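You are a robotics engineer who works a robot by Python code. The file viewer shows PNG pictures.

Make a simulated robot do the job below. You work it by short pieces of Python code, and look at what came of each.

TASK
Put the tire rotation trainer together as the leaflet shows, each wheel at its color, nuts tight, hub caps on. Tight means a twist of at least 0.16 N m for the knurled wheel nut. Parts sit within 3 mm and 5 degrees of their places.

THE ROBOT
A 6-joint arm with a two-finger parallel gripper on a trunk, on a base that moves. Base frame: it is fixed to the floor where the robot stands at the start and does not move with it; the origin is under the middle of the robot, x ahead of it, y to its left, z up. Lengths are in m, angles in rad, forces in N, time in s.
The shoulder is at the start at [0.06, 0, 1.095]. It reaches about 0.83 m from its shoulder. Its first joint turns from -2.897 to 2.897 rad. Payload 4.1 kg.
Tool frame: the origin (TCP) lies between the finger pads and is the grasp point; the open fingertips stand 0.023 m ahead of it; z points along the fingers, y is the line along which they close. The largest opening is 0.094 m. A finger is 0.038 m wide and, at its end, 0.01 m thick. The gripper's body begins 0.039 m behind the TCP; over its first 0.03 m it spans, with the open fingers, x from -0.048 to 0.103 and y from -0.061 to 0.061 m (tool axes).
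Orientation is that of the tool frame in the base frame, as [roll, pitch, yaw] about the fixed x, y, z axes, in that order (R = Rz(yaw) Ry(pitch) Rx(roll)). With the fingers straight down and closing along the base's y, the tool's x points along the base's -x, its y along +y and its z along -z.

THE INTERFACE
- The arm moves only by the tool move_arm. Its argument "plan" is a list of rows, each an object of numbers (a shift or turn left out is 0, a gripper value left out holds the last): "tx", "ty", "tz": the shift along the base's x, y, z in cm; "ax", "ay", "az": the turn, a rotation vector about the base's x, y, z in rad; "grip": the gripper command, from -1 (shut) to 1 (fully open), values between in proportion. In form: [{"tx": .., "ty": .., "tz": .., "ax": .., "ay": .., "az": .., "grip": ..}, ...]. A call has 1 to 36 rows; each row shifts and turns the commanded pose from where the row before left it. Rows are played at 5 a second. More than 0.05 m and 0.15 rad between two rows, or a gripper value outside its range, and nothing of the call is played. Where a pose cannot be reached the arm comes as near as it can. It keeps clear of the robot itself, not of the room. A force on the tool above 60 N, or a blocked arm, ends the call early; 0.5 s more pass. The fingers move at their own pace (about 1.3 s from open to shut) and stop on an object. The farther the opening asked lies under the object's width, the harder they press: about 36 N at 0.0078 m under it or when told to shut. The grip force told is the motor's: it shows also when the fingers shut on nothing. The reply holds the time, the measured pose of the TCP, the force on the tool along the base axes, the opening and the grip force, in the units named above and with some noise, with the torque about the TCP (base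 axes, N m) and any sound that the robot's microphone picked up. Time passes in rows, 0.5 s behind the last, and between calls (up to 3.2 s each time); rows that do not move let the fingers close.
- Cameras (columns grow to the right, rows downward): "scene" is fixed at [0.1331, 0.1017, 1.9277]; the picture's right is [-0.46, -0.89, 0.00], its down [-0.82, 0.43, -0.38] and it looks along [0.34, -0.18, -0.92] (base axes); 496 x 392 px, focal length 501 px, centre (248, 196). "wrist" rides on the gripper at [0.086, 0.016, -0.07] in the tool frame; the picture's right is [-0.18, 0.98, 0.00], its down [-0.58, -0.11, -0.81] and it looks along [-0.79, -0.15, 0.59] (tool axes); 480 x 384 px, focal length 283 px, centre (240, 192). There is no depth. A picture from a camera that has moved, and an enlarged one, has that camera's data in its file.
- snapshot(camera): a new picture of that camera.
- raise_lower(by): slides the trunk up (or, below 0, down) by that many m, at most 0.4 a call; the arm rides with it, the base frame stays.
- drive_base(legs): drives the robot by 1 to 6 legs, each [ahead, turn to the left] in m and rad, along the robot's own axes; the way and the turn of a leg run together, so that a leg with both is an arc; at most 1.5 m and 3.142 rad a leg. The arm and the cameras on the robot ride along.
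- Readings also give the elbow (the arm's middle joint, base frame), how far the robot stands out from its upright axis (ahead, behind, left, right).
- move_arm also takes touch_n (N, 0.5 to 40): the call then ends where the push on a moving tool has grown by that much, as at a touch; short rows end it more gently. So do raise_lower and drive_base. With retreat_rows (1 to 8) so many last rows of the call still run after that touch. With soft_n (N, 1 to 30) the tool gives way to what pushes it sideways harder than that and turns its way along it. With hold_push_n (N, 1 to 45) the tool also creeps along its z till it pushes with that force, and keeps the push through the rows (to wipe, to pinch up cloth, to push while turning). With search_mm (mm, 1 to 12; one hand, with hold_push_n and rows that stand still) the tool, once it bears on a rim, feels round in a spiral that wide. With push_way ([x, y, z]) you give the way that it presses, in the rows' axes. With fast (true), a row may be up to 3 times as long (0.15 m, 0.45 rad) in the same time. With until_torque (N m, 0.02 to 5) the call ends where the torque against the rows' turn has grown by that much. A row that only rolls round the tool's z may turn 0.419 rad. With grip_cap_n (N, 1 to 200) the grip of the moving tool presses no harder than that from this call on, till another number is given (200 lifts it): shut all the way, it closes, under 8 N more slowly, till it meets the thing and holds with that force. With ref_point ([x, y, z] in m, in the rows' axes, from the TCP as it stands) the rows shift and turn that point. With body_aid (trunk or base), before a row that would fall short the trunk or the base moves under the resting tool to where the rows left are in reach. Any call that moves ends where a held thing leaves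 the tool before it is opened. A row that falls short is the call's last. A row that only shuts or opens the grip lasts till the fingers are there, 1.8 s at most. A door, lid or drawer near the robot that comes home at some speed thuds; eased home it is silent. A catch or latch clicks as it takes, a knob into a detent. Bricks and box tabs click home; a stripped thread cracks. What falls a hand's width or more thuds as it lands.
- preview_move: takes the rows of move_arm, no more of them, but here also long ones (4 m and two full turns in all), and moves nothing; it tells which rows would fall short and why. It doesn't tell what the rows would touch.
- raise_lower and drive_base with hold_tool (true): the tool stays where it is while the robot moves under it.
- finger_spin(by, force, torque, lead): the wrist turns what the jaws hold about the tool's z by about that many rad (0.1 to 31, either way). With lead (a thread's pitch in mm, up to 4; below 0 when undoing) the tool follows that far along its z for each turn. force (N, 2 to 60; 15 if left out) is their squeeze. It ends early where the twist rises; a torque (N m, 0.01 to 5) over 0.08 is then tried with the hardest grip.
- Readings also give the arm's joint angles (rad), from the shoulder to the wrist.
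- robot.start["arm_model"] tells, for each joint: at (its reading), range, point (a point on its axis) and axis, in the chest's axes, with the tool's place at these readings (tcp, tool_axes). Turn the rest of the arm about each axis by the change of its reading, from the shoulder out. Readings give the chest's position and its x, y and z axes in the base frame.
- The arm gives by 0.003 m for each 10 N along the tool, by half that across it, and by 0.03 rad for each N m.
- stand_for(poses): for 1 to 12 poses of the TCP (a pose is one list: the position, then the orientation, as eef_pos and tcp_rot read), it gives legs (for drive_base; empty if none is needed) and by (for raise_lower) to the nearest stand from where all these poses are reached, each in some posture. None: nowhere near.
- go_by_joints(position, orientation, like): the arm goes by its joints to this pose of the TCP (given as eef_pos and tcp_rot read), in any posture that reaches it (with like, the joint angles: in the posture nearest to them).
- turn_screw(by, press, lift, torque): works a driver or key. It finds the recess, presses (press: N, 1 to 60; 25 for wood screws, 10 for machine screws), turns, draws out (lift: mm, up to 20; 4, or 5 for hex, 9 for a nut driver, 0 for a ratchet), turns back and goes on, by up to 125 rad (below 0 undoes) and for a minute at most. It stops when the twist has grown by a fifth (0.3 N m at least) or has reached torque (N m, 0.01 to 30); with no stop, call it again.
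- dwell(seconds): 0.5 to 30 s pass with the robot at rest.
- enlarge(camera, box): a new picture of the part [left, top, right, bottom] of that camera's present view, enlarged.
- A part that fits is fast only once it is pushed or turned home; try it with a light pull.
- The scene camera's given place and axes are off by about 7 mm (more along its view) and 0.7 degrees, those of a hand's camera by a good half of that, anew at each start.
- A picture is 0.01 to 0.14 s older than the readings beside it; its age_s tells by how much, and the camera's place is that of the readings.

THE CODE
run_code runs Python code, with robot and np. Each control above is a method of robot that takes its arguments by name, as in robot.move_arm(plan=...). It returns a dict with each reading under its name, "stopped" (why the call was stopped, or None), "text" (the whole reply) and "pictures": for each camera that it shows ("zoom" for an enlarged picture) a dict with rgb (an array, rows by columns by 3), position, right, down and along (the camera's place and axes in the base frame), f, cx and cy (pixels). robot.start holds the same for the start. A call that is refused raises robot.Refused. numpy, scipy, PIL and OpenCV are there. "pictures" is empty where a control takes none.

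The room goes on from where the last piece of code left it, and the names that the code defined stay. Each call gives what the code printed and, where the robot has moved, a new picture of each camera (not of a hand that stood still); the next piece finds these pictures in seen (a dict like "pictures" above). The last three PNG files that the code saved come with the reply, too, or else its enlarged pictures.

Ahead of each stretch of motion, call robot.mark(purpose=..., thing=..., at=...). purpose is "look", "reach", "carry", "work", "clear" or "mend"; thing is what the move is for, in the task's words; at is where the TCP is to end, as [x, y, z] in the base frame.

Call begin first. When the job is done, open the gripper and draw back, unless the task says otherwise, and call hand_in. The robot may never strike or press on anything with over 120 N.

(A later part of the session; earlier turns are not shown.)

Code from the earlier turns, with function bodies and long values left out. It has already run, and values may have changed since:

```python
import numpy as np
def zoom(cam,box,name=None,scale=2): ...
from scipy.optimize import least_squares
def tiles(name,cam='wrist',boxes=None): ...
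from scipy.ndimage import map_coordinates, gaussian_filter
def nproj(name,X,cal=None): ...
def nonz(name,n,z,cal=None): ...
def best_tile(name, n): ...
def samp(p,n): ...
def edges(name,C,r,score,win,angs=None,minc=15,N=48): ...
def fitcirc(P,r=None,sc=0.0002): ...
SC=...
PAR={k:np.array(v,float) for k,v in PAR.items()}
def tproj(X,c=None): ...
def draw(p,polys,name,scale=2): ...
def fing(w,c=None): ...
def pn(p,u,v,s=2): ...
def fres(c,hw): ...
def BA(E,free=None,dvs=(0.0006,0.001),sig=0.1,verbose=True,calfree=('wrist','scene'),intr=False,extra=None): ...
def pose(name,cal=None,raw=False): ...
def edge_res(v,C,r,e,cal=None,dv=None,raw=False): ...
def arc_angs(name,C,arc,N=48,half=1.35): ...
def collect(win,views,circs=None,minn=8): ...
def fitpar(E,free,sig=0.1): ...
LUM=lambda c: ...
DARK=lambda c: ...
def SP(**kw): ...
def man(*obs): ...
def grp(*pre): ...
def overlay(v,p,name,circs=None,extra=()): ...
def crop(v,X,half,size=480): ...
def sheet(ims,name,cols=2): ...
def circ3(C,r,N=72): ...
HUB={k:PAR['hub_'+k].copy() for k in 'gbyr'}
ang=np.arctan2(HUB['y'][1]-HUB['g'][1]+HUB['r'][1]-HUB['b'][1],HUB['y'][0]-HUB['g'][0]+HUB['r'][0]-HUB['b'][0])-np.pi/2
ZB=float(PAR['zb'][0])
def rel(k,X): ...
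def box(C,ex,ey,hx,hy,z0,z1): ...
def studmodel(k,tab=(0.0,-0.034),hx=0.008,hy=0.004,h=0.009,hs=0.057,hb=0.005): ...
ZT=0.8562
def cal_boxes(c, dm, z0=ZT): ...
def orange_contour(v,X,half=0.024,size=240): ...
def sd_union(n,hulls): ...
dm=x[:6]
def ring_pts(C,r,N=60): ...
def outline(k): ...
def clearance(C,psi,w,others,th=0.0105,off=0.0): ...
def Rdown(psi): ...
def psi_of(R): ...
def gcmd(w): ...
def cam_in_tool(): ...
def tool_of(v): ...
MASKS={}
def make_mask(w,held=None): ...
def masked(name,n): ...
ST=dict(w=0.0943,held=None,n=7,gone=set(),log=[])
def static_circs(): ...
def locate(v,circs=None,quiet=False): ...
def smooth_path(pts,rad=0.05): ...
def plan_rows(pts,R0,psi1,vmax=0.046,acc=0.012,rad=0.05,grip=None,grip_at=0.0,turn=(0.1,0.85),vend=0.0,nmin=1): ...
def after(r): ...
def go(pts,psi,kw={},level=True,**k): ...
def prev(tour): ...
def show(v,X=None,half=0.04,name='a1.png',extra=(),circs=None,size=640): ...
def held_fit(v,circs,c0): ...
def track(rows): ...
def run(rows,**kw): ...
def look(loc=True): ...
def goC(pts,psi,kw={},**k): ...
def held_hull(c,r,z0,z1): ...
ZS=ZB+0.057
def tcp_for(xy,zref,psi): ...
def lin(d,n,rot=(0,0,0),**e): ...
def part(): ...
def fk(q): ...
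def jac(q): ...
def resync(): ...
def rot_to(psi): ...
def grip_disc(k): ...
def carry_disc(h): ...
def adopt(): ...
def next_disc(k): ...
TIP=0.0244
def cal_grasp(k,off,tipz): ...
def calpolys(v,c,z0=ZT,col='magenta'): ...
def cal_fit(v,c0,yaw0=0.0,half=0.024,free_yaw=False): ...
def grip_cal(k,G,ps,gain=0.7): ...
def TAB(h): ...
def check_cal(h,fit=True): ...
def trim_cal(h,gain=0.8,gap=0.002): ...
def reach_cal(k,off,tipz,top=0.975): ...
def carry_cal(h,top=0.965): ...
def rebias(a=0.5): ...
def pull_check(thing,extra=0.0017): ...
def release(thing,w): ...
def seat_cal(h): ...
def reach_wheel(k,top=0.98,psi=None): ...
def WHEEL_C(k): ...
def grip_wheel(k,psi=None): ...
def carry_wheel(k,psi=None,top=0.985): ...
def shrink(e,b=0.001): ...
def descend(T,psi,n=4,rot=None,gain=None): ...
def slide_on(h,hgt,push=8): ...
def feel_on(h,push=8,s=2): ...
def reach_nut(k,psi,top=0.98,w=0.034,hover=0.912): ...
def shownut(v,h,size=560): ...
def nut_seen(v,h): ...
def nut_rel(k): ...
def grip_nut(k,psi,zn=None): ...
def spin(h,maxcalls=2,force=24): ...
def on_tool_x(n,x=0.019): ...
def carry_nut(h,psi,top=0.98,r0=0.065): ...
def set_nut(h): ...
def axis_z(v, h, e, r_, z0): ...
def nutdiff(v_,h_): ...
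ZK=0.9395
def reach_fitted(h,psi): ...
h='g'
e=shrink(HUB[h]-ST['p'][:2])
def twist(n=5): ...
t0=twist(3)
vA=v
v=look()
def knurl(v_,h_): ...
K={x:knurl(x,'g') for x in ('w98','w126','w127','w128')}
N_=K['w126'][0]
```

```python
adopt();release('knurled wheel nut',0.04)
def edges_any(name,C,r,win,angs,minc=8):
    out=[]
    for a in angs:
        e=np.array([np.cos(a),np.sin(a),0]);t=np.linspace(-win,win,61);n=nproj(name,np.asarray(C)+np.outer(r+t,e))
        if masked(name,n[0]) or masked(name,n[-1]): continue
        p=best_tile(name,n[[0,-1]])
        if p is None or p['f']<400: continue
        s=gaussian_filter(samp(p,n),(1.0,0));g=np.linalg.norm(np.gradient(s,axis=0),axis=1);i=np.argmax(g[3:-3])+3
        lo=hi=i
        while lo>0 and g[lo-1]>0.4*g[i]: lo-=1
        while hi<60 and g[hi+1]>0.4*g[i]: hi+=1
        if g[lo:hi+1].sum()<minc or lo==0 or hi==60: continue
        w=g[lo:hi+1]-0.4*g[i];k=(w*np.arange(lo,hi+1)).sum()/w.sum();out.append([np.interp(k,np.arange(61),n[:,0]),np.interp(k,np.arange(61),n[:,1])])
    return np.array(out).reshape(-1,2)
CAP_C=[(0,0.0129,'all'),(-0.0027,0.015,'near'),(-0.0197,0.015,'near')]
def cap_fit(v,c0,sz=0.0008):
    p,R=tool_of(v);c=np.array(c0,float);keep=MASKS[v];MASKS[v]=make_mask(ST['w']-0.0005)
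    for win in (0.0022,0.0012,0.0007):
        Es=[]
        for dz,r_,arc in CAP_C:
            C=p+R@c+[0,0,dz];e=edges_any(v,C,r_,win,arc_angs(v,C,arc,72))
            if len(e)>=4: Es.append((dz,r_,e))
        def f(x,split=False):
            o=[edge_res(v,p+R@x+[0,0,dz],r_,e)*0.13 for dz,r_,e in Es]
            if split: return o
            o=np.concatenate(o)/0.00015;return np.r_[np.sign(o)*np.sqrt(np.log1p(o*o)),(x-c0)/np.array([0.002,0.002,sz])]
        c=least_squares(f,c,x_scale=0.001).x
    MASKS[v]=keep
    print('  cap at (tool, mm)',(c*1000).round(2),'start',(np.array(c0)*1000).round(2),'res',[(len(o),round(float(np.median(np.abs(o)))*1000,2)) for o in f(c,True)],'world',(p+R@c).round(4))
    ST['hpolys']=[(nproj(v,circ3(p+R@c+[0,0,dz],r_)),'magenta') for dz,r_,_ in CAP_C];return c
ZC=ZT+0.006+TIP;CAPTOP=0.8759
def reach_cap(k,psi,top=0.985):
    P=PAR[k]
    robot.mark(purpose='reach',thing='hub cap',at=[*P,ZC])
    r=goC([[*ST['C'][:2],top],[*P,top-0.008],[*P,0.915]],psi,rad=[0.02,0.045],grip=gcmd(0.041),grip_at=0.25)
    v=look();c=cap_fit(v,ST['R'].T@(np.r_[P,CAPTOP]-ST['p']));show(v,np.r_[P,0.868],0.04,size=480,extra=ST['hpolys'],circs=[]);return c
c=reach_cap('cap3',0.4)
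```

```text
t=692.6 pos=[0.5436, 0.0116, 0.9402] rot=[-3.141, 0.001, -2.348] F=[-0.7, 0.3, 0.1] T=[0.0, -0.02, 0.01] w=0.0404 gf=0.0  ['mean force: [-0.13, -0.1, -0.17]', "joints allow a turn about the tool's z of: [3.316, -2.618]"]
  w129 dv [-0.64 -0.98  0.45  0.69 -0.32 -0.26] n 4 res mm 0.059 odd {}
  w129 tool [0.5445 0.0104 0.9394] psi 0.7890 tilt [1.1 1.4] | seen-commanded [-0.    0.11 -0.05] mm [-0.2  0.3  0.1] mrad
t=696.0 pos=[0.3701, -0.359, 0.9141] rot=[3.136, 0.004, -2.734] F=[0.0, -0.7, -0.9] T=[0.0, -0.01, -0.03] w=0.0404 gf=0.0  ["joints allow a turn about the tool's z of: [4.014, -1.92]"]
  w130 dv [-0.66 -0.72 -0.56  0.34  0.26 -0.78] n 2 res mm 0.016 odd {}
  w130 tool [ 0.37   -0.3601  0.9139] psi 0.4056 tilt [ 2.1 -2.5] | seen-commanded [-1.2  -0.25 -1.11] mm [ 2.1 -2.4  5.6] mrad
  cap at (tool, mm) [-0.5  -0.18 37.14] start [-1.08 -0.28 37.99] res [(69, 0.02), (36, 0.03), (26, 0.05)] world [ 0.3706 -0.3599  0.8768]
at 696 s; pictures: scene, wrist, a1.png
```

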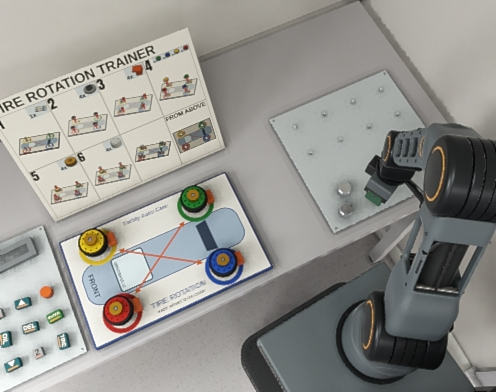

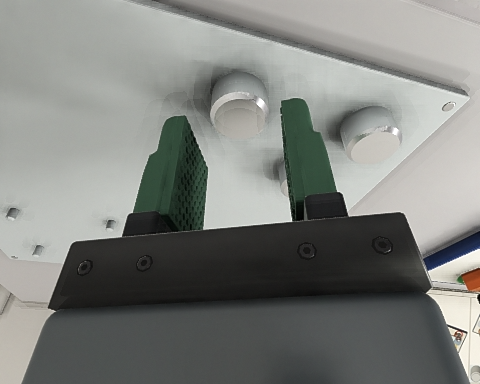

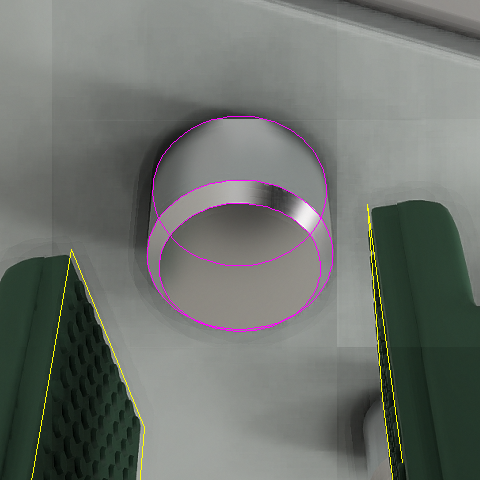

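```python
KB=np.array([-0.0006,-0.0001,0.0008]);ZNT=ZB+0.0581
def grip_cap(k,psi):
    P=PAR[k]
    r=run(descend([*P,ZC],psi));v=look();c=cap_fit(v,ST['R'].T@(np.r_[P,CAPTOP]-ST['p'])-KB,0.0015)+KB
    e=c-np.array([0,-0.0002,ZC-CAPTOP]);print('  off',(e*1000).round(2))
    assert abs(e[1])<0.0035 and abs(e[0])<0.004 and abs(e[2])<0.0028
    rebias(0.4);r=run([dict(grip=-1)]);assert 0.026<r['grip_width']<0.032;ST['gone'].add(k)
    v=look();ST['c']=cap_fit(v,np.r_[c[0],-0.0002,c[2]]-KB)+KB;ST['held']=held_hull(ST['c'],0.0155,0,0.0202)
def showcap(h):
    v=ST['v'];show(v,np.r_[HUB[h],0.925],0.045,extra=[(nproj(v,circ3(np.r_[HUB[h],ZNT],0.012)),'lime')]+[(nproj(v,circ3(part()+[0,0,dz],r_)),'magenta') for dz,r_,_ in CAP_C],size=520,circs=[])
def capinfo(h): print('  to stud',((part()[:2]-HUB[h])*1000).round(2),'cap foot above board',round((part()[2]-0.0197-ZB)*1000,2))
def carry_cap(h,psi,top=0.987):
    T=tcp_for(HUB[h],ZNT+0.0197+0.008,psi)
    robot.mark(purpose='carry',thing='hub cap',at=list(tcp_for(HUB[h],ZB+0.0437+0.0197,psi)))
    r=goC([[*ST['C'][:2],top-0.008],[*T[:2],top+0.003],T],psi,rad=[0.065,0.035])
    v=look();capinfo(h);showcap(h)
grip_cap('cap3',0.4);carry_cap('g',0.2,top=0.984)
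```

```text
t=697.2 pos=[0.3709, -0.3585, 0.8865] rot=[3.136, 0.004, -2.734] F=[-0.1, 0.3, -0.1] T=[0.01, -0.03, 0.01] w=0.0404 gf=0.2  ["joints allow a turn about the tool's z of: [4.014, -1.92]"]
  w131 dv [ 0.13 -0.94 -0.49  0.28  0.02 -0.84] n 2 res mm 0.047 odd {}
  w131 tool [ 0.3711 -0.3601  0.8869] psi 0.4050 tilt [3.5 0.6] | seen-commanded [-0.1  -0.35  0.33] mm [3.5 0.5 5. ] mrad
  cap at (tool, mm) [0.69 0.37 9.98] start [ 0.38  0.34 10.24] res [(67, 0.02), (35, 0.05), (36, 0.05)] world [ 0.3703 -0.36    0.877 ]
  off [0.09 0.47 0.08]
t=698.0 pos=[0.3709, -0.3585, 0.8864] rot=[3.136, 0.004, -2.734] F=[0.2, 0.2, 0.2] T=[0.01, -0.01, 0.0] w=0.0292 gf=36.1  ['mean force: [-0.15, 0.0, -0.05]', "joints allow a turn about the tool's z of: [4.014, -1.92]"]
  w132 dv [ 0.33 -0.41 -0.46 -0.2  -0.04 -0.16] n 1 res mm 0.121 odd {}
  w132 tool [ 0.3712 -0.3596  0.887 ] psi 0.4057 tilt [2.9 0.4] | seen-commanded [0.03 0.35 0.23] mm [2.9 0.4 5.7] mrad
  cap at (tool, mm) [ 0.53 -0.12  9.97] start [ 0.69 -0.1   9.98] res [(41, 0.02), (19, 0.04), (26, 0.02)] world [ 0.3708 -0.3599  0.877 ]
t=701.4 pos=[0.5437, 0.0123, 0.9634] rot=[-3.139, 0.004, -2.932] F=[-0.1, -0.1, 0.4] T=[0.0, -0.02, 0.01] w=0.0292 gf=36.0  ["joints allow a turn about the tool's z of: [2.793, -3.142]"]
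  w133 dv [-0.44 -0.84 -0.45 -0.11  0.08 -0.18] n 2 res mm 0.062 odd {}
  w133 tool [0.5444 0.0123 0.9637] psi 0.2066 tilt [-2.9 -4.6] | seen-commanded [0.15 1.95 0.53] mm [-2.9 -4.5  6.6] mrad
  to stud [0.2  1.92] cap foot above board 66.63
at 701 s; pictures: scene, wrist, a1.png
```

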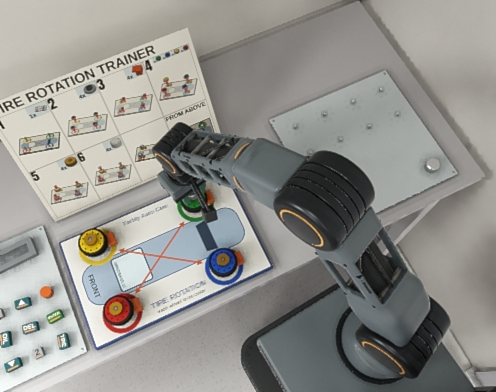

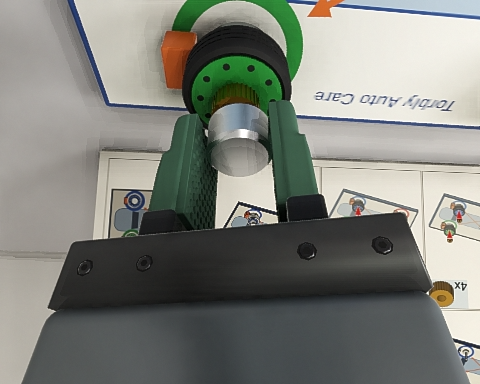

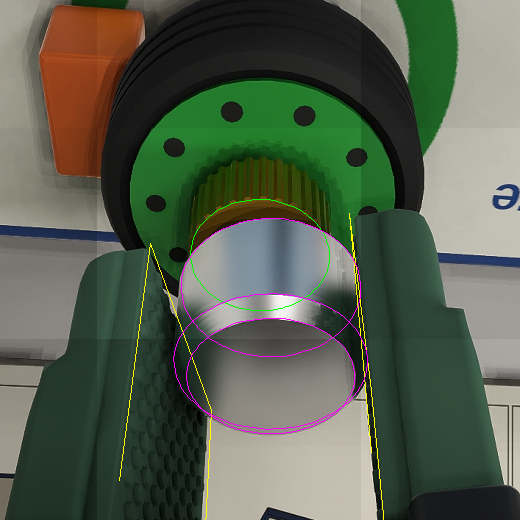

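```python
def seat_cap(h,push=30):
    e=shrink(HUB[h]-part()[:2]);gap=part()[2]-0.0197-ZNT
    r=run(lin([*e,-(gap-0.002)*0.55],1)+lin([0,0,-(gap-0.002)*0.45],1));v=look();capinfo(h)
    assert np.linalg.norm(part()[:2]-HUB[h])<0.0018
    robot.mark(purpose='work',thing='hub cap (press home)',at=list(tcp_for(HUB[h],ZB+0.0437+0.0197,psi_of(ST['R']))))
    r=run([{}]*6,hold_push_n=push,search_mm=3);v=look();adopt();capinfo(h);showcap(h)
    if 'heard' in r['text']: return pull_check('hub cap')
f=seat_cap('g')
```

```text
t=702.1 pos=[0.5438, 0.0099, 0.9581] rot=[-3.139, 0.005, -2.932] F=[-0.9, 0.1, 0.1] T=[0.03, -0.01, 0.0] w=0.0292 gf=36.0  ["joints allow a turn about the tool's z of: [2.793, -3.142]"]
  w134 dv [ 0.38 -0.35 -0.1   0.05 -0.04 -0.08] n 2 res mm 0.066 odd {}
  w134 tool [0.5444 0.0097 0.9573] psi 0.2057 tilt [-1.8 -4.1] | seen-commanded [0.24 0.77 0.58] mm [-1.8 -4.1  5.7] mrad
  to stud [ 0.19 -0.67] cap foot above board 60.15
t=708.5 pos=[0.544, 0.01, 0.9355] rot=[3.14, -0.004, -2.948] F=[-4.1, -1.3, 1.8] T=[-0.04, 0.05, -0.01] w=0.0288 gf=36.2 | STOP stopped in row 6: it sank and bears again, or is held from two sides; the commanded pose is now the measured one ['mean force: [-0.79, -0.18, 13.21]', "joints allow a turn about the tool's z of: [2.793, -3.142]", 'the tool went since the first touch: [0.0009, 0.0013, -0.0192]', 'heard: snap', 'stopped in row 6: it sank and bears again, or is held from two sides; the commanded pose is now the measured one']
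  w135 dv [-1.02 -0.38 -0.79  0.12  0.56 -0.08] n 2 res mm 0.051 odd {}
  w135 tool [0.5448 0.0103 0.935 ] psi 0.1911 tilt [0.5 6.6] | seen-commanded [  0.61   1.42 -21.64] mm [ 0.5  6.6 -8.9] mrad
  to stud [0.44 0.01] cap foot above board 37.93
t=709.6 pos=[0.544, 0.01, 0.9355] rot=[3.14, -0.004, -2.948] F=[-2.9, 1.5, -4.0] T=[-0.05, 0.05, -0.03] w=0.0288 gf=35.9  ['mean force: [-2.7, 0.84, -3.77]', "joints allow a turn about the tool's z of: [2.793, -3.142]"]
  pull [-2.7, 0.84, -3.77] rose 0.0
at 710 s; pictures: scene, wrist, a1.png
```

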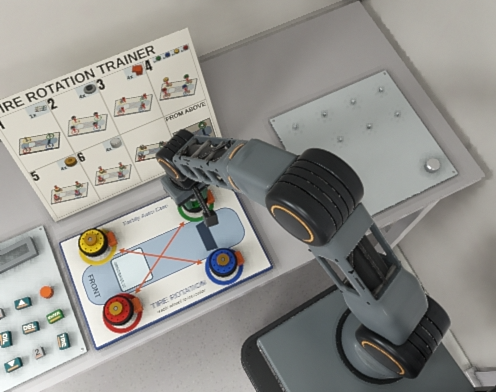

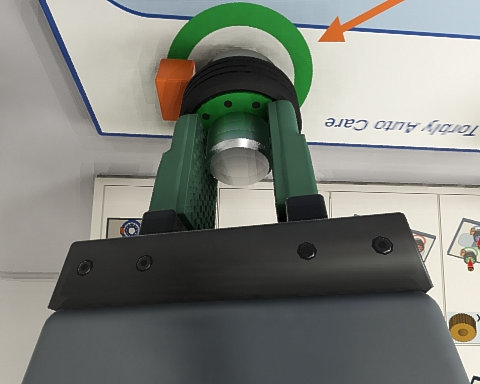

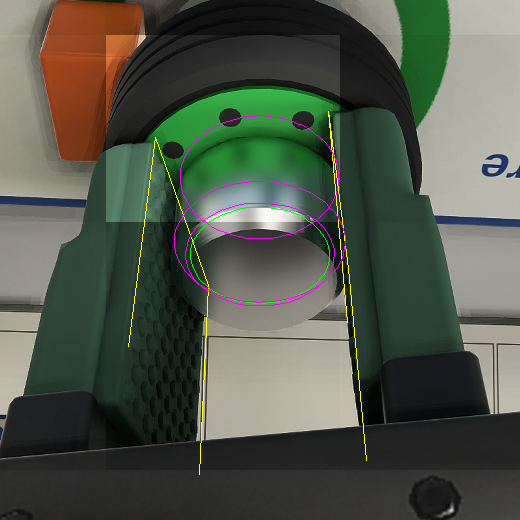

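```python
def cap_seat_check(h):
    v=ST['v'];c=cap_fit(v,ST['R'].T@(np.r_[HUB[h],ZB+0.0437+0.0205]-ST['p'])-KB,0.003)
    o,R=pose(v);X=ST['p']+ST['R']@c;d=X-o;t=((HUB[h]-o[:2])@d[:2])/(d[:2]@d[:2]);Y=o+t*d
    print('  cap top above board',round((Y[2]-ZB)*1000,2),'side',((Y[:2]-HUB[h])*1000).round(2))
    return show(v,np.r_[HUB[h],0.92],0.04,None,extra=ST['hpolys'],size=480,circs=[])
release('hub cap',0.041);im=cap_seat_check('g');im.save('a2.png')
c=reach_cap('cap2',-0.25)
```

```text
t=710.8 pos=[0.544, 0.0101, 0.9356] rot=[3.141, -0.003, -2.947] F=[0.0, 1.0, -0.7] T=[0.01, 0.01, 0.02] w=0.041 gf=0.1  ['mean force: [-0.06, 0.25, 0.17]', "joints allow a turn about the tool's z of: [2.793, -3.142]"]
  w136 dv [-2.55  0.1  -0.91  0.05  0.91  0.03] n 2 res mm 0.059 odd {}
  w136 tool [0.5448 0.0103 0.9351] psi 0.1920 tilt [1.  3.4] | seen-commanded [-0.01 -0.01 -2.19] mm [ 0.5 -3.1  0.9] mrad
  cap at (tool, mm) [ 0.7  -0.11  4.29] start [ 1.01 -0.03  3.45] res [(60, 0.03), (27, 0.04), (30, 0.08)] world [0.5441 0.0101 0.9308]
  cap top above board 63.91 side [ 0.   -0.04]
t=714.0 pos=[0.4199, -0.3045, 0.9185] rot=[3.137, -0.004, 2.893] F=[0.5, 0.1, 0.0] T=[0.0, -0.01, 0.02] w=0.041 gf=0.2  ["joints allow a turn about the tool's z of: [3.142, -2.793]"]
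  w137 dv [-0.91  0.37 -0.63  0.14  0.36 -0.01] n 1 res mm 0.018 odd {}
  w137 tool [ 0.4202 -0.3046  0.9179] psi -0.2492 tilt [4.  3.7] | seen-commanded [ 0.45 -0.63  2.93] mm [4.  3.6 0.8] mrad
  cap at (tool, mm) [ 0.85  0.47 41.37] start [ 0.4   0.38 42.04] res [(65, 0.02), (34, 0.03), (20, 0.09)] world [ 0.4194 -0.3038  0.8766]
at 714 s; pictures: scene, wrist, a2.png, a1.png
```

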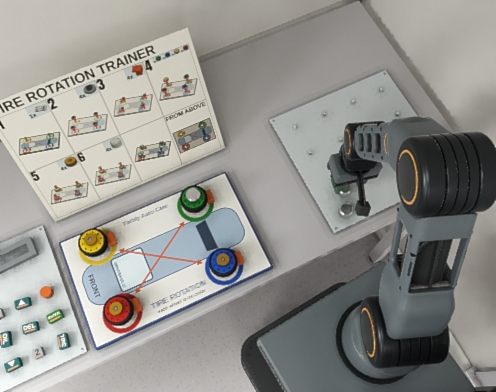

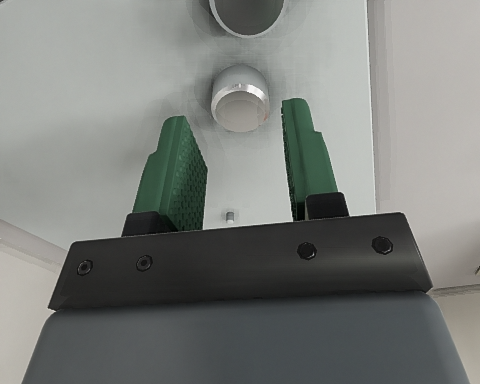

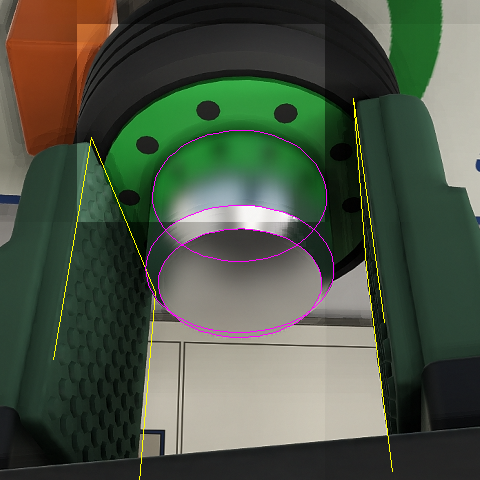

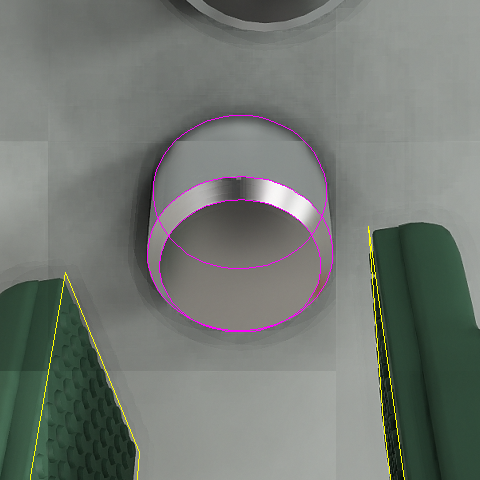

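```python
grip_cap('cap2',-0.25);carry_cap('y',-0.25,top=0.992)
f=seat_cap('y',push=22)
```

```text
t=715.1 pos=[0.4208, -0.303, 0.8867] rot=[3.137, -0.004, 2.893] F=[-0.1, 0.1, -0.4] T=[-0.01, 0.02, -0.02] w=0.041 gf=0.1  ["joints allow a turn about the tool's z of: [3.142, -2.793]"]
  w138 dv [-0.85  0.34 -0.5   0.05  0.22  0.15] n 2 res mm 0.018 odd {}
  w138 tool [ 0.4211 -0.3028  0.8864] psi -0.2503 tilt [2.9 4.6] | seen-commanded [ 1.3   1.17 -0.17] mm [ 2.9  4.6 -0.3] mrad
  cap at (tool, mm) [ 1.29 -1.41 10.12] start [ 1.52 -1.37  9.74] res [(58, 0.03), (31, 0.04), (24, 0.04)] world [ 0.4194 -0.3038  0.8763]
  off [ 0.69 -1.31  0.22]
t=715.8 pos=[0.4209, -0.303, 0.8867] rot=[3.137, -0.004, 2.893] F=[0.1, -0.1, 1.0] T=[-0.01, -0.03, 0.0] w=0.0292 gf=36.1  ['mean force: [0.01, -0.01, -0.09]', "joints allow a turn about the tool's z of: [3.142, -2.793]"]
  w139 dv [-0.88  0.35 -0.47  0.09  0.21 -0.  ] n 1 res mm 0.013 odd {}
  w139 tool [ 0.4211 -0.3028  0.8865] psi -0.2505 tilt [2.9 4.3] | seen-commanded [ 0.77  0.69 -0.05] mm [ 2.9  4.3 -0.5] mrad
  cap at (tool, mm) [ 1.16 -0.1  10.24] start [ 1.29 -0.1  10.12] res [(41, 0.02), (19, 0.02), (14, 0.06)] world [ 0.4199 -0.3026  0.8763]
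t=720.1 pos=[0.5565, 0.2394, 0.9637] rot=[3.139, -0.002, 2.893] F=[0.5, 0.6, -0.1] T=[-0.01, 0.0, -0.01] w=0.0292 gf=35.8  ["joints allow a turn about the tool's z of: [1.92, -3.84]"]
  w140 dv [-0.06  1.3   0.17 -1.74  0.11 -0.94] n 4 res mm 0.061 odd {}
  w140 tool [0.5578 0.2404 0.9634] psi -0.2509 tilt [1.5 2.1] | seen-commanded [ 1.21  0.17 -0.13] mm [ 1.5  2.1 -0.9] mrad
  to stud [1.19 0.19] cap foot above board 65.98
t=720.8 pos=[0.5549, 0.2391, 0.9585] rot=[3.139, -0.002, 2.893] F=[-0.2, -0.1, -0.2] T=[-0.01, 0.0, 0.01] w=0.0292 gf=36.3  ["joints allow a turn about the tool's z of: [1.92, -4.014]"]
  w141 dv [ 0.3   1.06 -0.07 -1.55  0.2   0.14] n 4 res mm 0.058 odd {}
  w141 tool [0.5566 0.2395 0.9579] psi -0.2509 tilt [1.1 2.1] | seen-commanded [ 0.65 -0.6   0.33] mm [ 1.1  2.1 -0.9] mrad
  to stud [-0.06 -0.68] cap foot above board 60.55
t=728.2 pos=[0.5565, 0.2392, 0.9411] rot=[3.125, -0.015, 2.896] F=[-2.5, 1.2, 1.4] T=[-0.06, 0.04, -0.01] w=0.0292 gf=36.0 | STOP stopped in row 6: it sank and bears again, or is held from two sides; the commanded pose is now the measured one ['mean force: [0.11, 0.81, 6.77]', "joints allow a turn about the tool's z of: [1.92, -3.84]", 'the tool went since the first touch: [0.0007, -0.0005, -0.001]', 'heard: snap', 'stopped in row 6: it sank and bears again, or is held from two sides; the commanded pose is now the measured one']
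  w142 dv [ 1.37 -0.47 -0.01 -0.6  -0.13  0.51] n 4 res mm 0.063 odd {}
  w142 tool [0.5571 0.2397 0.9412] psi -0.2486 tilt [18.2 10.5] | seen-commanded [  1.12  -0.45 -16.39] mm [18.2 10.5  1.3] mrad
  to stud [ 0.32 -0.34] cap foot above board 43.84
t=729.6 pos=[0.5565, 0.2393, 0.9411] rot=[3.127, -0.014, 2.896] F=[-4.0, 1.1, -4.5] T=[-0.08, -0.03, 0.01] w=0.0292 gf=35.8  ['mean force: [-2.4, 0.69, -4.58]', "joints allow a turn about the tool's z of: [1.92, -3.84]"]
  pull [-2.4, 0.69, -4.58] rose 0.0
at 730 s; pictures: scene, wrist, a1.png
```

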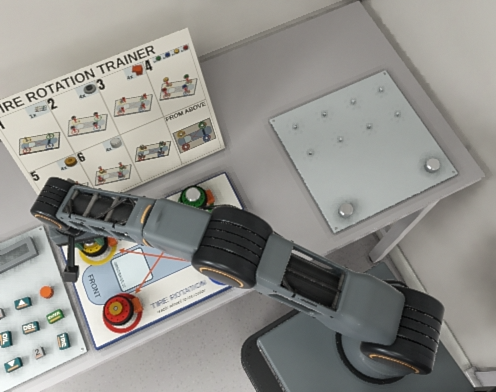

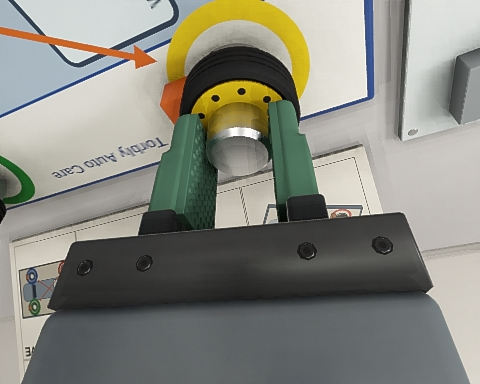

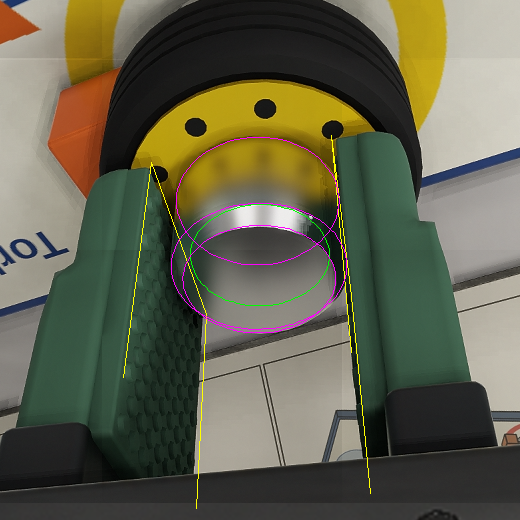

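```python
release('hub cap',0.041);im=cap_seat_check('y');im.save('a2.png')
c=reach_cap('cap1',-0.45,top=0.99)
grip_cap('cap1',-0.45);carry_cap('r',-0.3,top=0.992)
f=seat_cap('r',push=22)
```

```text
t=730.8 pos=[0.5567, 0.2394, 0.941] rot=[3.126, -0.01, 2.895] F=[0.2, 0.2, 0.0] T=[-0.02, 0.0, -0.02] w=0.0414 gf=0.0  ['mean force: [-0.26, -0.23, -0.6]', "joints allow a turn about the tool's z of: [1.92, -3.84]"]
  w143 dv [-0.08  0.66 -0.63 -1.36  0.08  0.03] n 4 res mm 0.07 odd {}
  w143 tool [0.5572 0.2398 0.9413] psi -0.2481 tilt [16.6  9.5] | seen-commanded [ 0.13  0.16 -2.  ] mm [-1.6 -1.   0.6] mrad
  cap at (tool, mm) [1.62 0.01 9.99] start [ 1.66 -0.01  9.7 ] res [(68, 0.03), (34, 0.05), (24, 0.2)] world [0.5555 0.2404 0.9314]
  cap top above board 64.17 side [0.01 0.02]
t=734.8 pos=[0.375, -0.2811, 0.9147] rot=[3.14, -0.004, 2.694] F=[0.6, -0.4, 0.5] T=[0.03, 0.0, 0.0] w=0.0414 gf=0.1  ["joints allow a turn about the tool's z of: [2.967, -2.967]"]
  w144 dv [ 0.19  0.01 -0.43  0.04 -0.01  0.03] n 1 res mm 0.019 odd {}
  w144 tool [ 0.3747 -0.2814  0.915 ] psi -0.4507 tilt [5.4 2.8] | seen-commanded [ 0.44 -1.68 -0.  ] mm [ 5.4  2.8 -0.7] mrad
  cap at (tool, mm) [ 1.53  1.28 38.23] start [ 0.94  1.18 39.11] res [(62, 0.02), (33, 0.03), (24, 0.03)] world [ 0.3738 -0.2794  0.8768]
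t=736.1 pos=[0.3727, -0.2777, 0.8877] rot=[3.14, -0.004, 2.694] F=[0.4, 0.4, 0.8] T=[0.01, 0.0, -0.02] w=0.0414 gf=0.0  ["joints allow a turn about the tool's z of: [2.967, -2.967]"]
  w145 dv [-0.11 -0.31  0.02 -0.07  0.01 -0.07] n 1 res mm 0.01 odd {}
  w145 tool [ 0.3738 -0.2788  0.8874] psi -0.4500 tilt [4.7 3.8] | seen-commanded [-0.5   0.99  0.81] mm [ 4.7  3.8 -0. ] mrad
  cap at (tool, mm) [-0.58 -0.63 11.11] start [-0.34 -0.6  10.71] res [(65, 0.02), (33, 0.06), (22, 0.02)] world [ 0.374  -0.2795  0.8763]
  off [-1.18 -0.53  1.21]
t=737.0 pos=[0.373, -0.2778, 0.8875] rot=[3.14, -0.004, 2.694] F=[-0.1, -0.7, 0.7] T=[0.02, 0.0, -0.01] w=0.0289 gf=36.3  ['mean force: [-0.17, 0.03, 0.22]', "joints allow a turn about the tool's z of: [2.967, -2.967]"]
no features
  w146 tool [ 0.3741 -0.2786  0.8872] psi -0.4499 tilt [4.7 3.7] | seen-commanded [0.02 0.72 0.27] mm [4.7 3.7 0.1] mrad
  cap at (tool, mm) [-0.58 -0.11 11.18] start [-0.58 -0.1  11.11] res [(41, 0.03), (17, 0.03), (7, 0.04)] world [ 0.3745 -0.2789  0.876 ]
t=740.9 pos=[0.3989, 0.2483, 0.9659] rot=[3.136, -0.004, 2.841] F=[0.2, -0.5, -0.3] T=[-0.04, -0.02, 0.0] w=0.0289 gf=36.1  ["joints allow a turn about the tool's z of: [1.745, -4.189]"]
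  w147 dv [-0.21  1.33  0.29 -1.32 -0.23 -2.38] n 5 res mm 0.054 odd {}
  w147 tool [0.4001 0.2495 0.9657] psi -0.3035 tilt [4.1 4.7] | seen-commanded [1.08 0.89 1.25] mm [ 4.1  4.7 -3.5] mrad
  to stud [1.02 0.93] cap foot above board 67.35
t=741.7 pos=[0.3981, 0.2486, 0.9577] rot=[3.136, -0.004, 2.841] F=[0.2, -0.1, 0.1] T=[-0.02, -0.01, 0.01] w=0.0289 gf=35.7  ["joints allow a turn about the tool's z of: [1.745, -4.189]"]
  w148 dv [ 0.64  1.23 -0.26 -0.48 -0.34 -0.84] n 4 res mm 0.052 odd {}
  w148 tool [0.4    0.2487 0.9573] psi -0.3033 tilt [4.6 4.6] | seen-commanded [1.56 0.62 0.12] mm [ 4.6  4.7 -3.3] mrad
  to stud [0.98 0.21] cap foot above board 58.97
t=749.5 pos=[0.398, 0.2463, 0.9417] rot=[3.132, -0.017, 2.841] F=[-0.2, -3.0, 2.2] T=[-0.32, 0.07, 0.0] w=0.0287 gf=35.3 | STOP stopped in row 6: it sank and bears again, or is held from two sides; the commanded pose is now the measured one ['mean force: [-0.89, 0.29, 7.45]', "joints allow a turn about the tool's z of: [1.745, -4.189]", 'the tool went since the first touch: [0.0, -0.0005, -0.0011]', 'heard: snap', 'stopped in row 6: it sank and bears again, or is held from two sides; the commanded pose is now the measured one']
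  w149 dv [ 0.05  1.38  0.48  0.22  0.52 -0.47] n 4 res mm 0.048 odd {}
  w149 tool [0.3996 0.2482 0.9419] psi -0.3028 tilt [11.8 14.5] | seen-commanded [  1.09   0.12 -15.28] mm [11.8 14.5 -2.8] mrad
  to stud [ 0.4  -0.21] cap foot above board 43.56
t=750.5 pos=[0.398, 0.2463, 0.9416] rot=[3.136, -0.019, 2.842] F=[-0.7, -3.5, -4.4] T=[-0.31, 0.03, -0.01] w=0.0287 gf=36.0  ['mean force: [0.0, -2.37, -4.58]', "joints allow a turn about the tool's z of: [1.745, -4.189]"]
  pull [0.0, -2.37, -4.58] rose -0.1
at 751 s; pictures: scene, wrist, a2.png, a1.png
```

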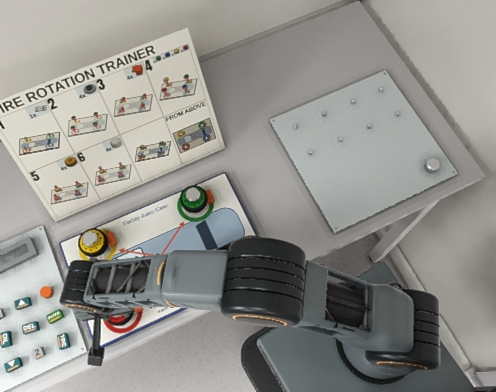

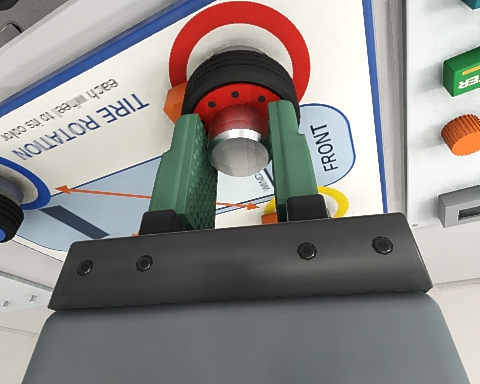

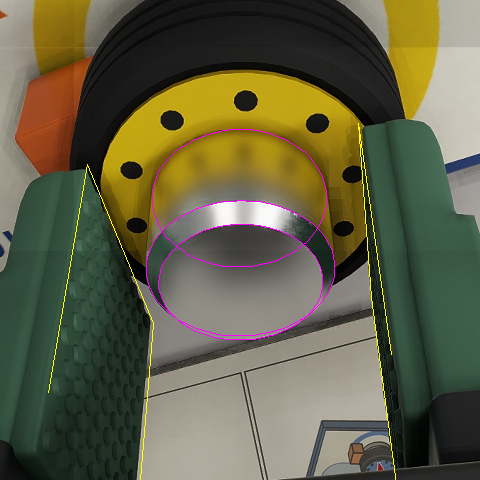

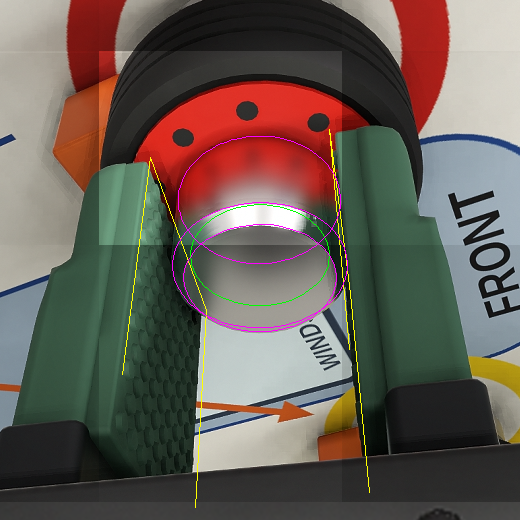

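```python
release('hub cap',0.041);im=cap_seat_check('r');im.save('a2.png')
c=reach_cap('cap4',-0.1,top=0.99)
grip_cap('cap4',-0.1);carry_cap('b',-0.1,top=0.984)
f=seat_cap('b',push=22)
```

```text
t=751.7 pos=[0.3981, 0.2466, 0.9417] rot=[3.138, -0.017, 2.842] F=[-0.8, -0.6, -0.1] T=[-0.01, -0.01, 0.0] w=0.0409 gf=0.1  ['mean force: [-0.28, -0.25, -0.03]', "joints allow a turn about the tool's z of: [1.745, -4.189]"]
  w150 dv [ 0.2   1.35  0.26 -0.47 -0.26 -0.04] n 6 res mm 0.051 odd {}
  w150 tool [0.3996 0.2486 0.9421] psi -0.3021 tilt [ 7.7 15.2] | seen-commanded [ 0.03  0.34 -2.17] mm [-4.   0.7  0.7] mrad
  cap at (tool, mm) [-0.09 -0.29 10.67] start [-0.19 -0.31 10.43] res [(62, 0.03), (35, 0.05), (21, 0.23)] world [0.3994 0.2484 0.9314]
  cap top above board 64.11 side [0. 0.]
t=756.8 pos=[0.3737, -0.517, 0.9162] rot=[3.124, -0.003, 3.04] F=[0.3, -0.7, 0.4] T=[0.01, -0.02, 0.0] w=0.0409 gf=0.1  ["joints allow a turn about the tool's z of: [3.84, -2.094]"]
  w151 dv [-0.2   0.2  -0.46  0.07  0.12  0.03] n 1 res mm 0.012 odd {}
  w151 tool [ 0.3738 -0.5172  0.916 ] psi -0.1045 tilt [19.2  0.2] | seen-commanded [-0.37 -0.94  0.96] mm [19.2  0.2 -4.5] mrad
  cap at (tool, mm) [ 0.19  0.33 39.27] start [-0.36  0.21 40.07] res [(65, 0.02), (36, 0.03), (23, 0.04)] world [ 0.3736 -0.5161  0.8767]
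t=757.8 pos=[0.3739, -0.5171, 0.8847] rot=[3.124, -0.003, 3.04] F=[-0.2, -0.3, -0.8] T=[0.02, 0.04, 0.0] w=0.0409 gf=0.0  ["joints allow a turn about the tool's z of: [3.84, -2.094]"]
  w152 dv [-0.26 -0.28 -0.29 -0.05  0.09 -0.07] n 1 res mm 0.009 odd {}
  w152 tool [ 0.3743 -0.5171  0.8853] psi -0.1054 tilt [18.5  2.9] | seen-commanded [ 0.17 -0.84 -1.27] mm [18.5  2.9 -5.4] mrad
  cap at (tool, mm) [0.56 0.7  9.03] start [0.81 0.75 8.64] res [(67, 0.02), (34, 0.04), (27, 0.05)] world [ 0.3738 -0.5162  0.8763]
  off [-0.04  0.8  -0.87]
t=758.8 pos=[0.3739, -0.5171, 0.8848] rot=[3.123, -0.004, 3.039] F=[0.1, 0.1, 0.1] T=[-0.01, -0.01, 0.02] w=0.0295 gf=35.6  ['mean force: [0.09, -0.19, -0.05]', "joints allow a turn about the tool's z of: [3.84, -2.094]"]
no features
  w153 tool [ 0.3746 -0.5169  0.8858] psi -0.1053 tilt [18.1  2.4] | seen-commanded [ 0.39 -0.24 -0.33] mm [18.1  2.5 -5.3] mrad
  cap at (tool, mm) [ 0.4  -0.03  9.23] start [ 0.56 -0.1   9.03] res [(44, 0.03), (20, 0.04), (21, 0.02)] world [ 0.3742 -0.5167  0.8765]
t=762.7 pos=[0.3885, 0.0196, 0.9645] rot=[3.125, -0.002, 3.039] F=[-0.3, 0.2, 0.4] T=[-0.01, 0.03, -0.01] w=0.0295 gf=35.5  ["joints allow a turn about the tool's z of: [2.269, -3.665]"]
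  w154 dv [ 0.85  0.03 -0.18  0.52 -0.96  3.72] n 3 res mm 0.056 odd {}
  w154 tool [0.3892 0.0204 0.9643] psi -0.1007 tilt [15.   1.4] | seen-commanded [0.88 2.2  1.88] mm [15.   1.4 -0.7] mrad
  to stud [0.87 2.35] cap foot above board 67.98
t=763.6 pos=[0.386, 0.0155, 0.9566] rot=[3.125, -0.002, 3.039] F=[0.7, -0.2, 0.1] T=[0.01, 0.02, 0.05] w=0.0294 gf=35.7  ["joints allow a turn about the tool's z of: [2.269, -3.665]"]
  w155 dv [-0.03  0.39  0.81  0.09 -0.98 -0.99] n 4 res mm 0.04 odd {}
  w155 tool [0.3875 0.0169 0.9561] psi -0.1057 tilt [14.2 -1.1] | seen-commanded [-0.32  0.6   1.47] mm [14.2 -1.1 -5.7] mrad
  to stud [-0.74 -1.11] cap foot above board 59.7
t=767.7 pos=[0.3875, 0.0175, 0.9409] rot=[3.136, -0.003, 3.039] F=[-1.5, -3.8, 0.3] T=[0.0, -0.08, -0.03] w=0.0294 gf=36.0 | STOP stopped in row 6: it sank and bears again, or is held from two sides; the commanded pose is now the measured one ['mean force: [-0.68, -1.21, 8.18]', "joints allow a turn about the tool's z of: [2.269, -3.665]", 'the tool went since the first touch: [0.001, 0.0008, -0.0138]', 'heard: snap', 'stopped in row 6: it sank and bears again, or is held from two sides; the commanded pose is now the measured one']
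  w156 dv [ 0.52  1.   -0.55  0.25 -1.07  0.33] n 4 res mm 0.053 odd {}
  w156 tool [0.3885 0.0181 0.9399] psi -0.1057 tilt [4.2 2.4] | seen-commanded [  0.7    1.82 -14.74] mm [ 4.2  2.4 -5.7] mrad
  to stud [0.24 0.02] cap foot above board 43.49
t=768.8 pos=[0.3875, 0.0175, 0.9409] rot=[3.138, -0.003, 3.039] F=[-1.3, -4.9, -4.8] T=[-0.03, -0.06, -0.03] w=0.0294 gf=36.3  ['mean force: [-1.57, -5.66, -4.8]', "joints allow a turn about the tool's z of: [2.269, -3.665]"]
  pull [-1.57, -5.66, -4.8] rose 0.0
at 769 s; pictures: scene, wrist, a2.png, a1.png
```

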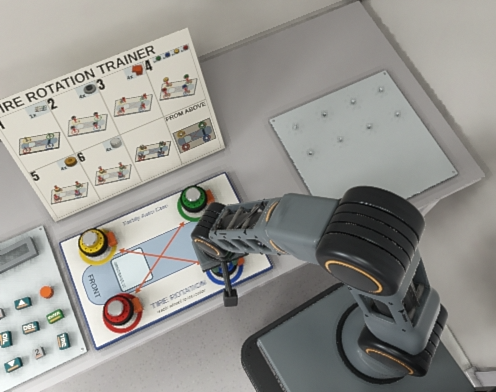

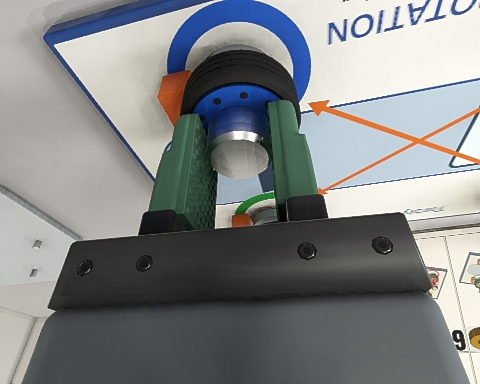

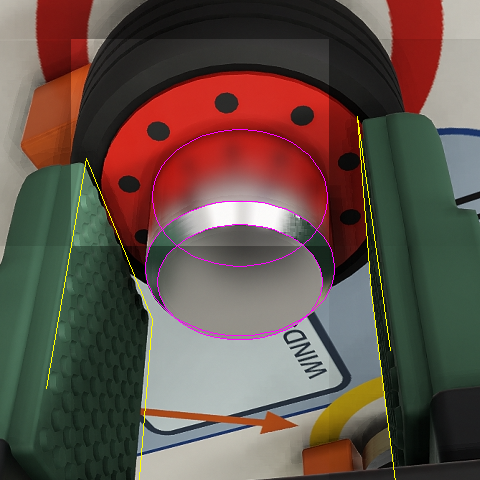

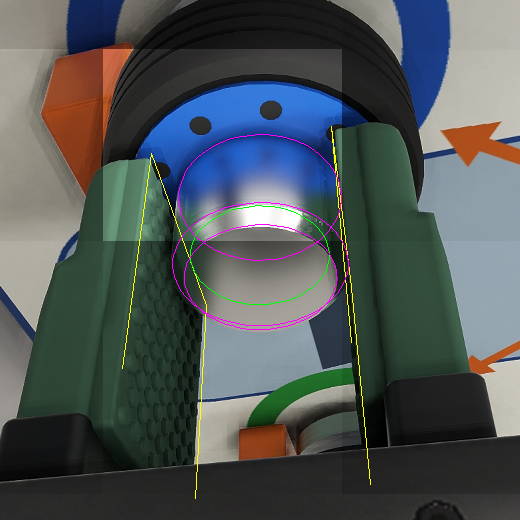

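```python
release('hub cap',0.045);im=cap_seat_check('b')
E_=[0.43,-0.2,1.06]
robot.mark(purpose='clear',thing='tire rotation trainer',at=E_)
r=goC([[*ST['C'][:2],1.02],E_],-0.1,rad=0.05,grip=1.0,grip_at=0.15)
tiles('s9','scene',[[x,y,x+83,y+66] for y in (160,210,260,305) for x in (50,110,160,210)])
ims=[]
for h in 'ygrb':
    cal=np.r_[TAB(h),ang+np.pi/2]
    polys=[(nproj('s9',q),'cyan') for q in (circ3(np.r_[HUB[h],ZB+0.064],0.013),circ3(np.r_[HUB[h],ZB+0.0437],0.0244),circ3(np.r_[HUB[h],ZB],0.0411),cal_boxes(cal,dm,ZB)[0][1])]
    p_=zoom('scene',list(np.round(np.r_[nproj('s9',np.r_[HUB[h]+[0,-0.006],ZB+0.03])*501.4+[248,196]-[41.5,33],nproj('s9',np.r_[HUB[h]+[0,-0.006],ZB+0.03])*501.4+[248,196]+[41.5,33]]).astype(int).tolist()))
    ims.append(draw(p_,polys,None,1))
sheet(ims,'a1.png');zoom('scene',[0,160,290,392],'a2.png');im.save('a3.png')
```

```text
t=770.0 pos=[0.3875, 0.0176, 0.9409] rot=[3.136, -0.003, 3.039] F=[-0.1, -0.7, 0.7] T=[-0.02, 0.02, -0.01] w=0.0451 gf=0.0  ['mean force: [0.03, -0.38, -0.08]', "joints allow a turn about the tool's z of: [2.269, -3.665]"]
  w157 dv [ 0.53  0.97 -0.55  0.27 -0.98  0.32] n 4 res mm 0.044 odd {}
  w157 tool [0.3886 0.0183 0.9399] psi -0.1058 tilt [5.4 2.1] | seen-commanded [ 0.02  0.14 -1.79] mm [ 1.2 -0.3 -0.1] mrad
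  cap at (tool, mm) [ 0.53 -0.26  8.81] start [ 0.65 -0.22  8.22] res [(68, 0.03), (35, 0.04), (23, 0.13)] world [0.388  0.0181 0.931 ]
  cap top above board 63.97 side [-0.01 -0.03]
t=772.7 pos=[0.4306, -0.2002, 1.0621] rot=[3.138, 0.002, 3.048] F=[-0.1, -0.1, 0.3] T=[-0.01, -0.03, 0.02] w=0.0937 gf=0.1  ["joints allow a turn about the tool's z of: [2.967, -2.967]"]
at 773 s; pictures: scene, wrist, a1.png, a2.png, a3.png
```

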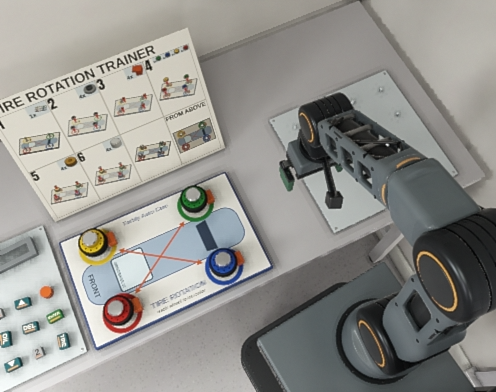

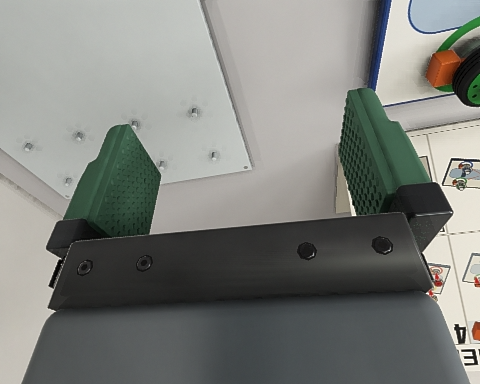

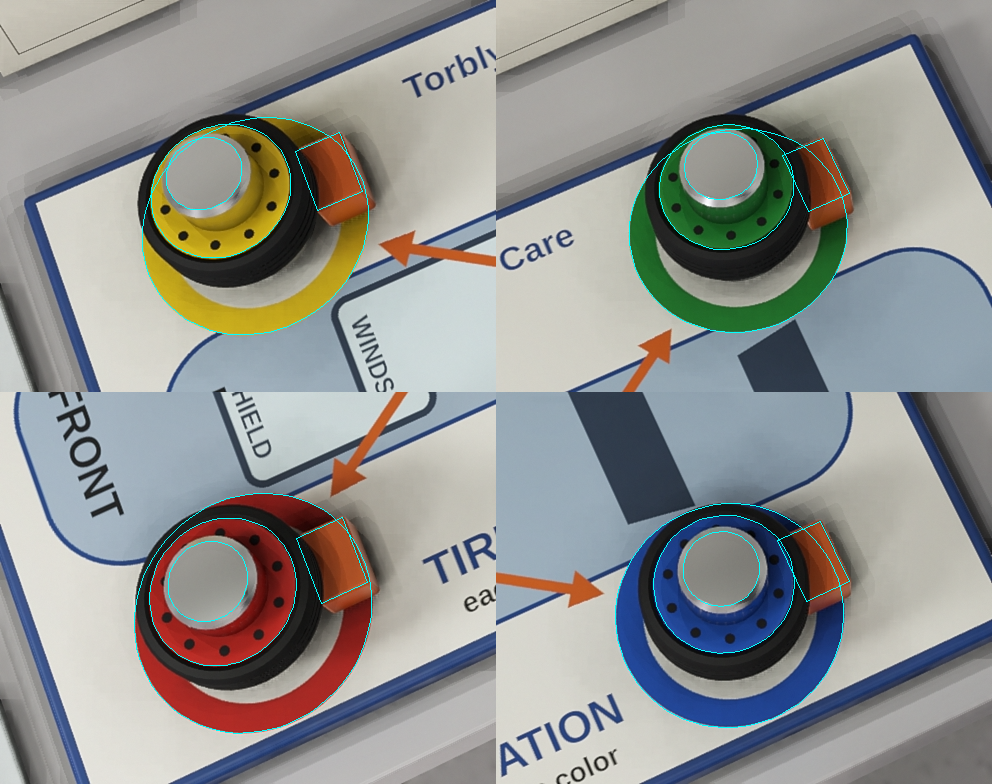

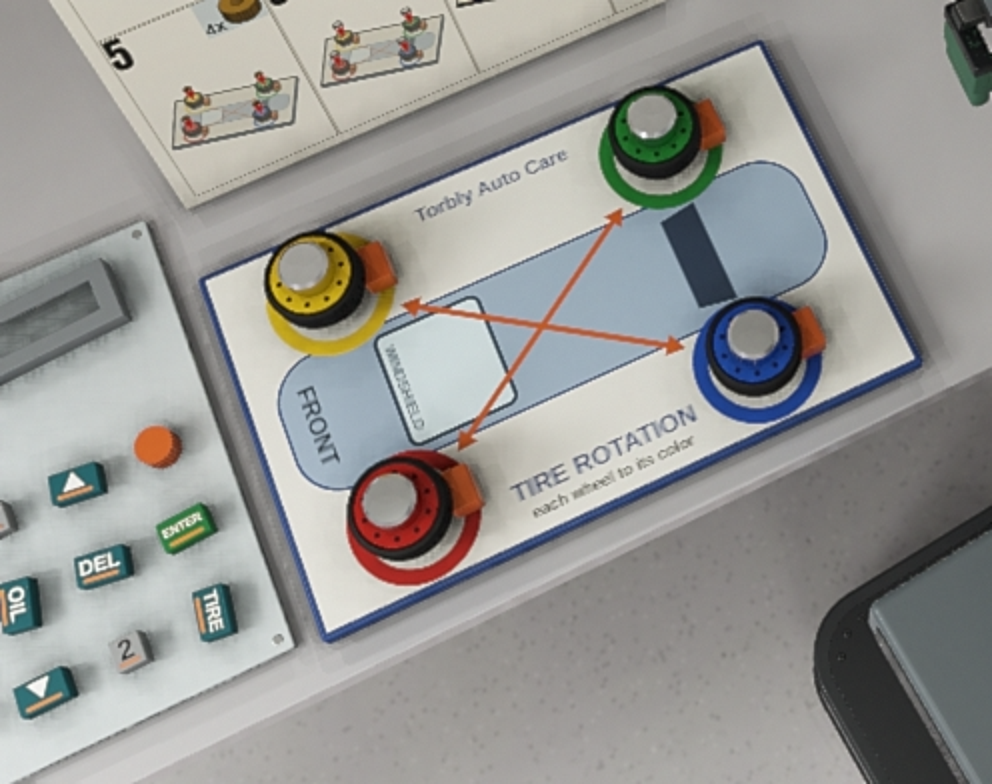

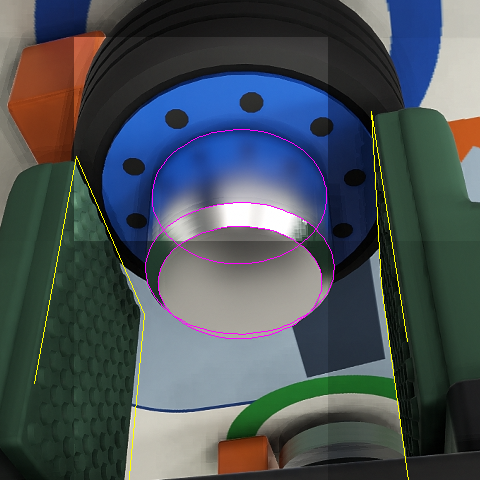

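Request:
hand_in()

```text
Handed in.
```

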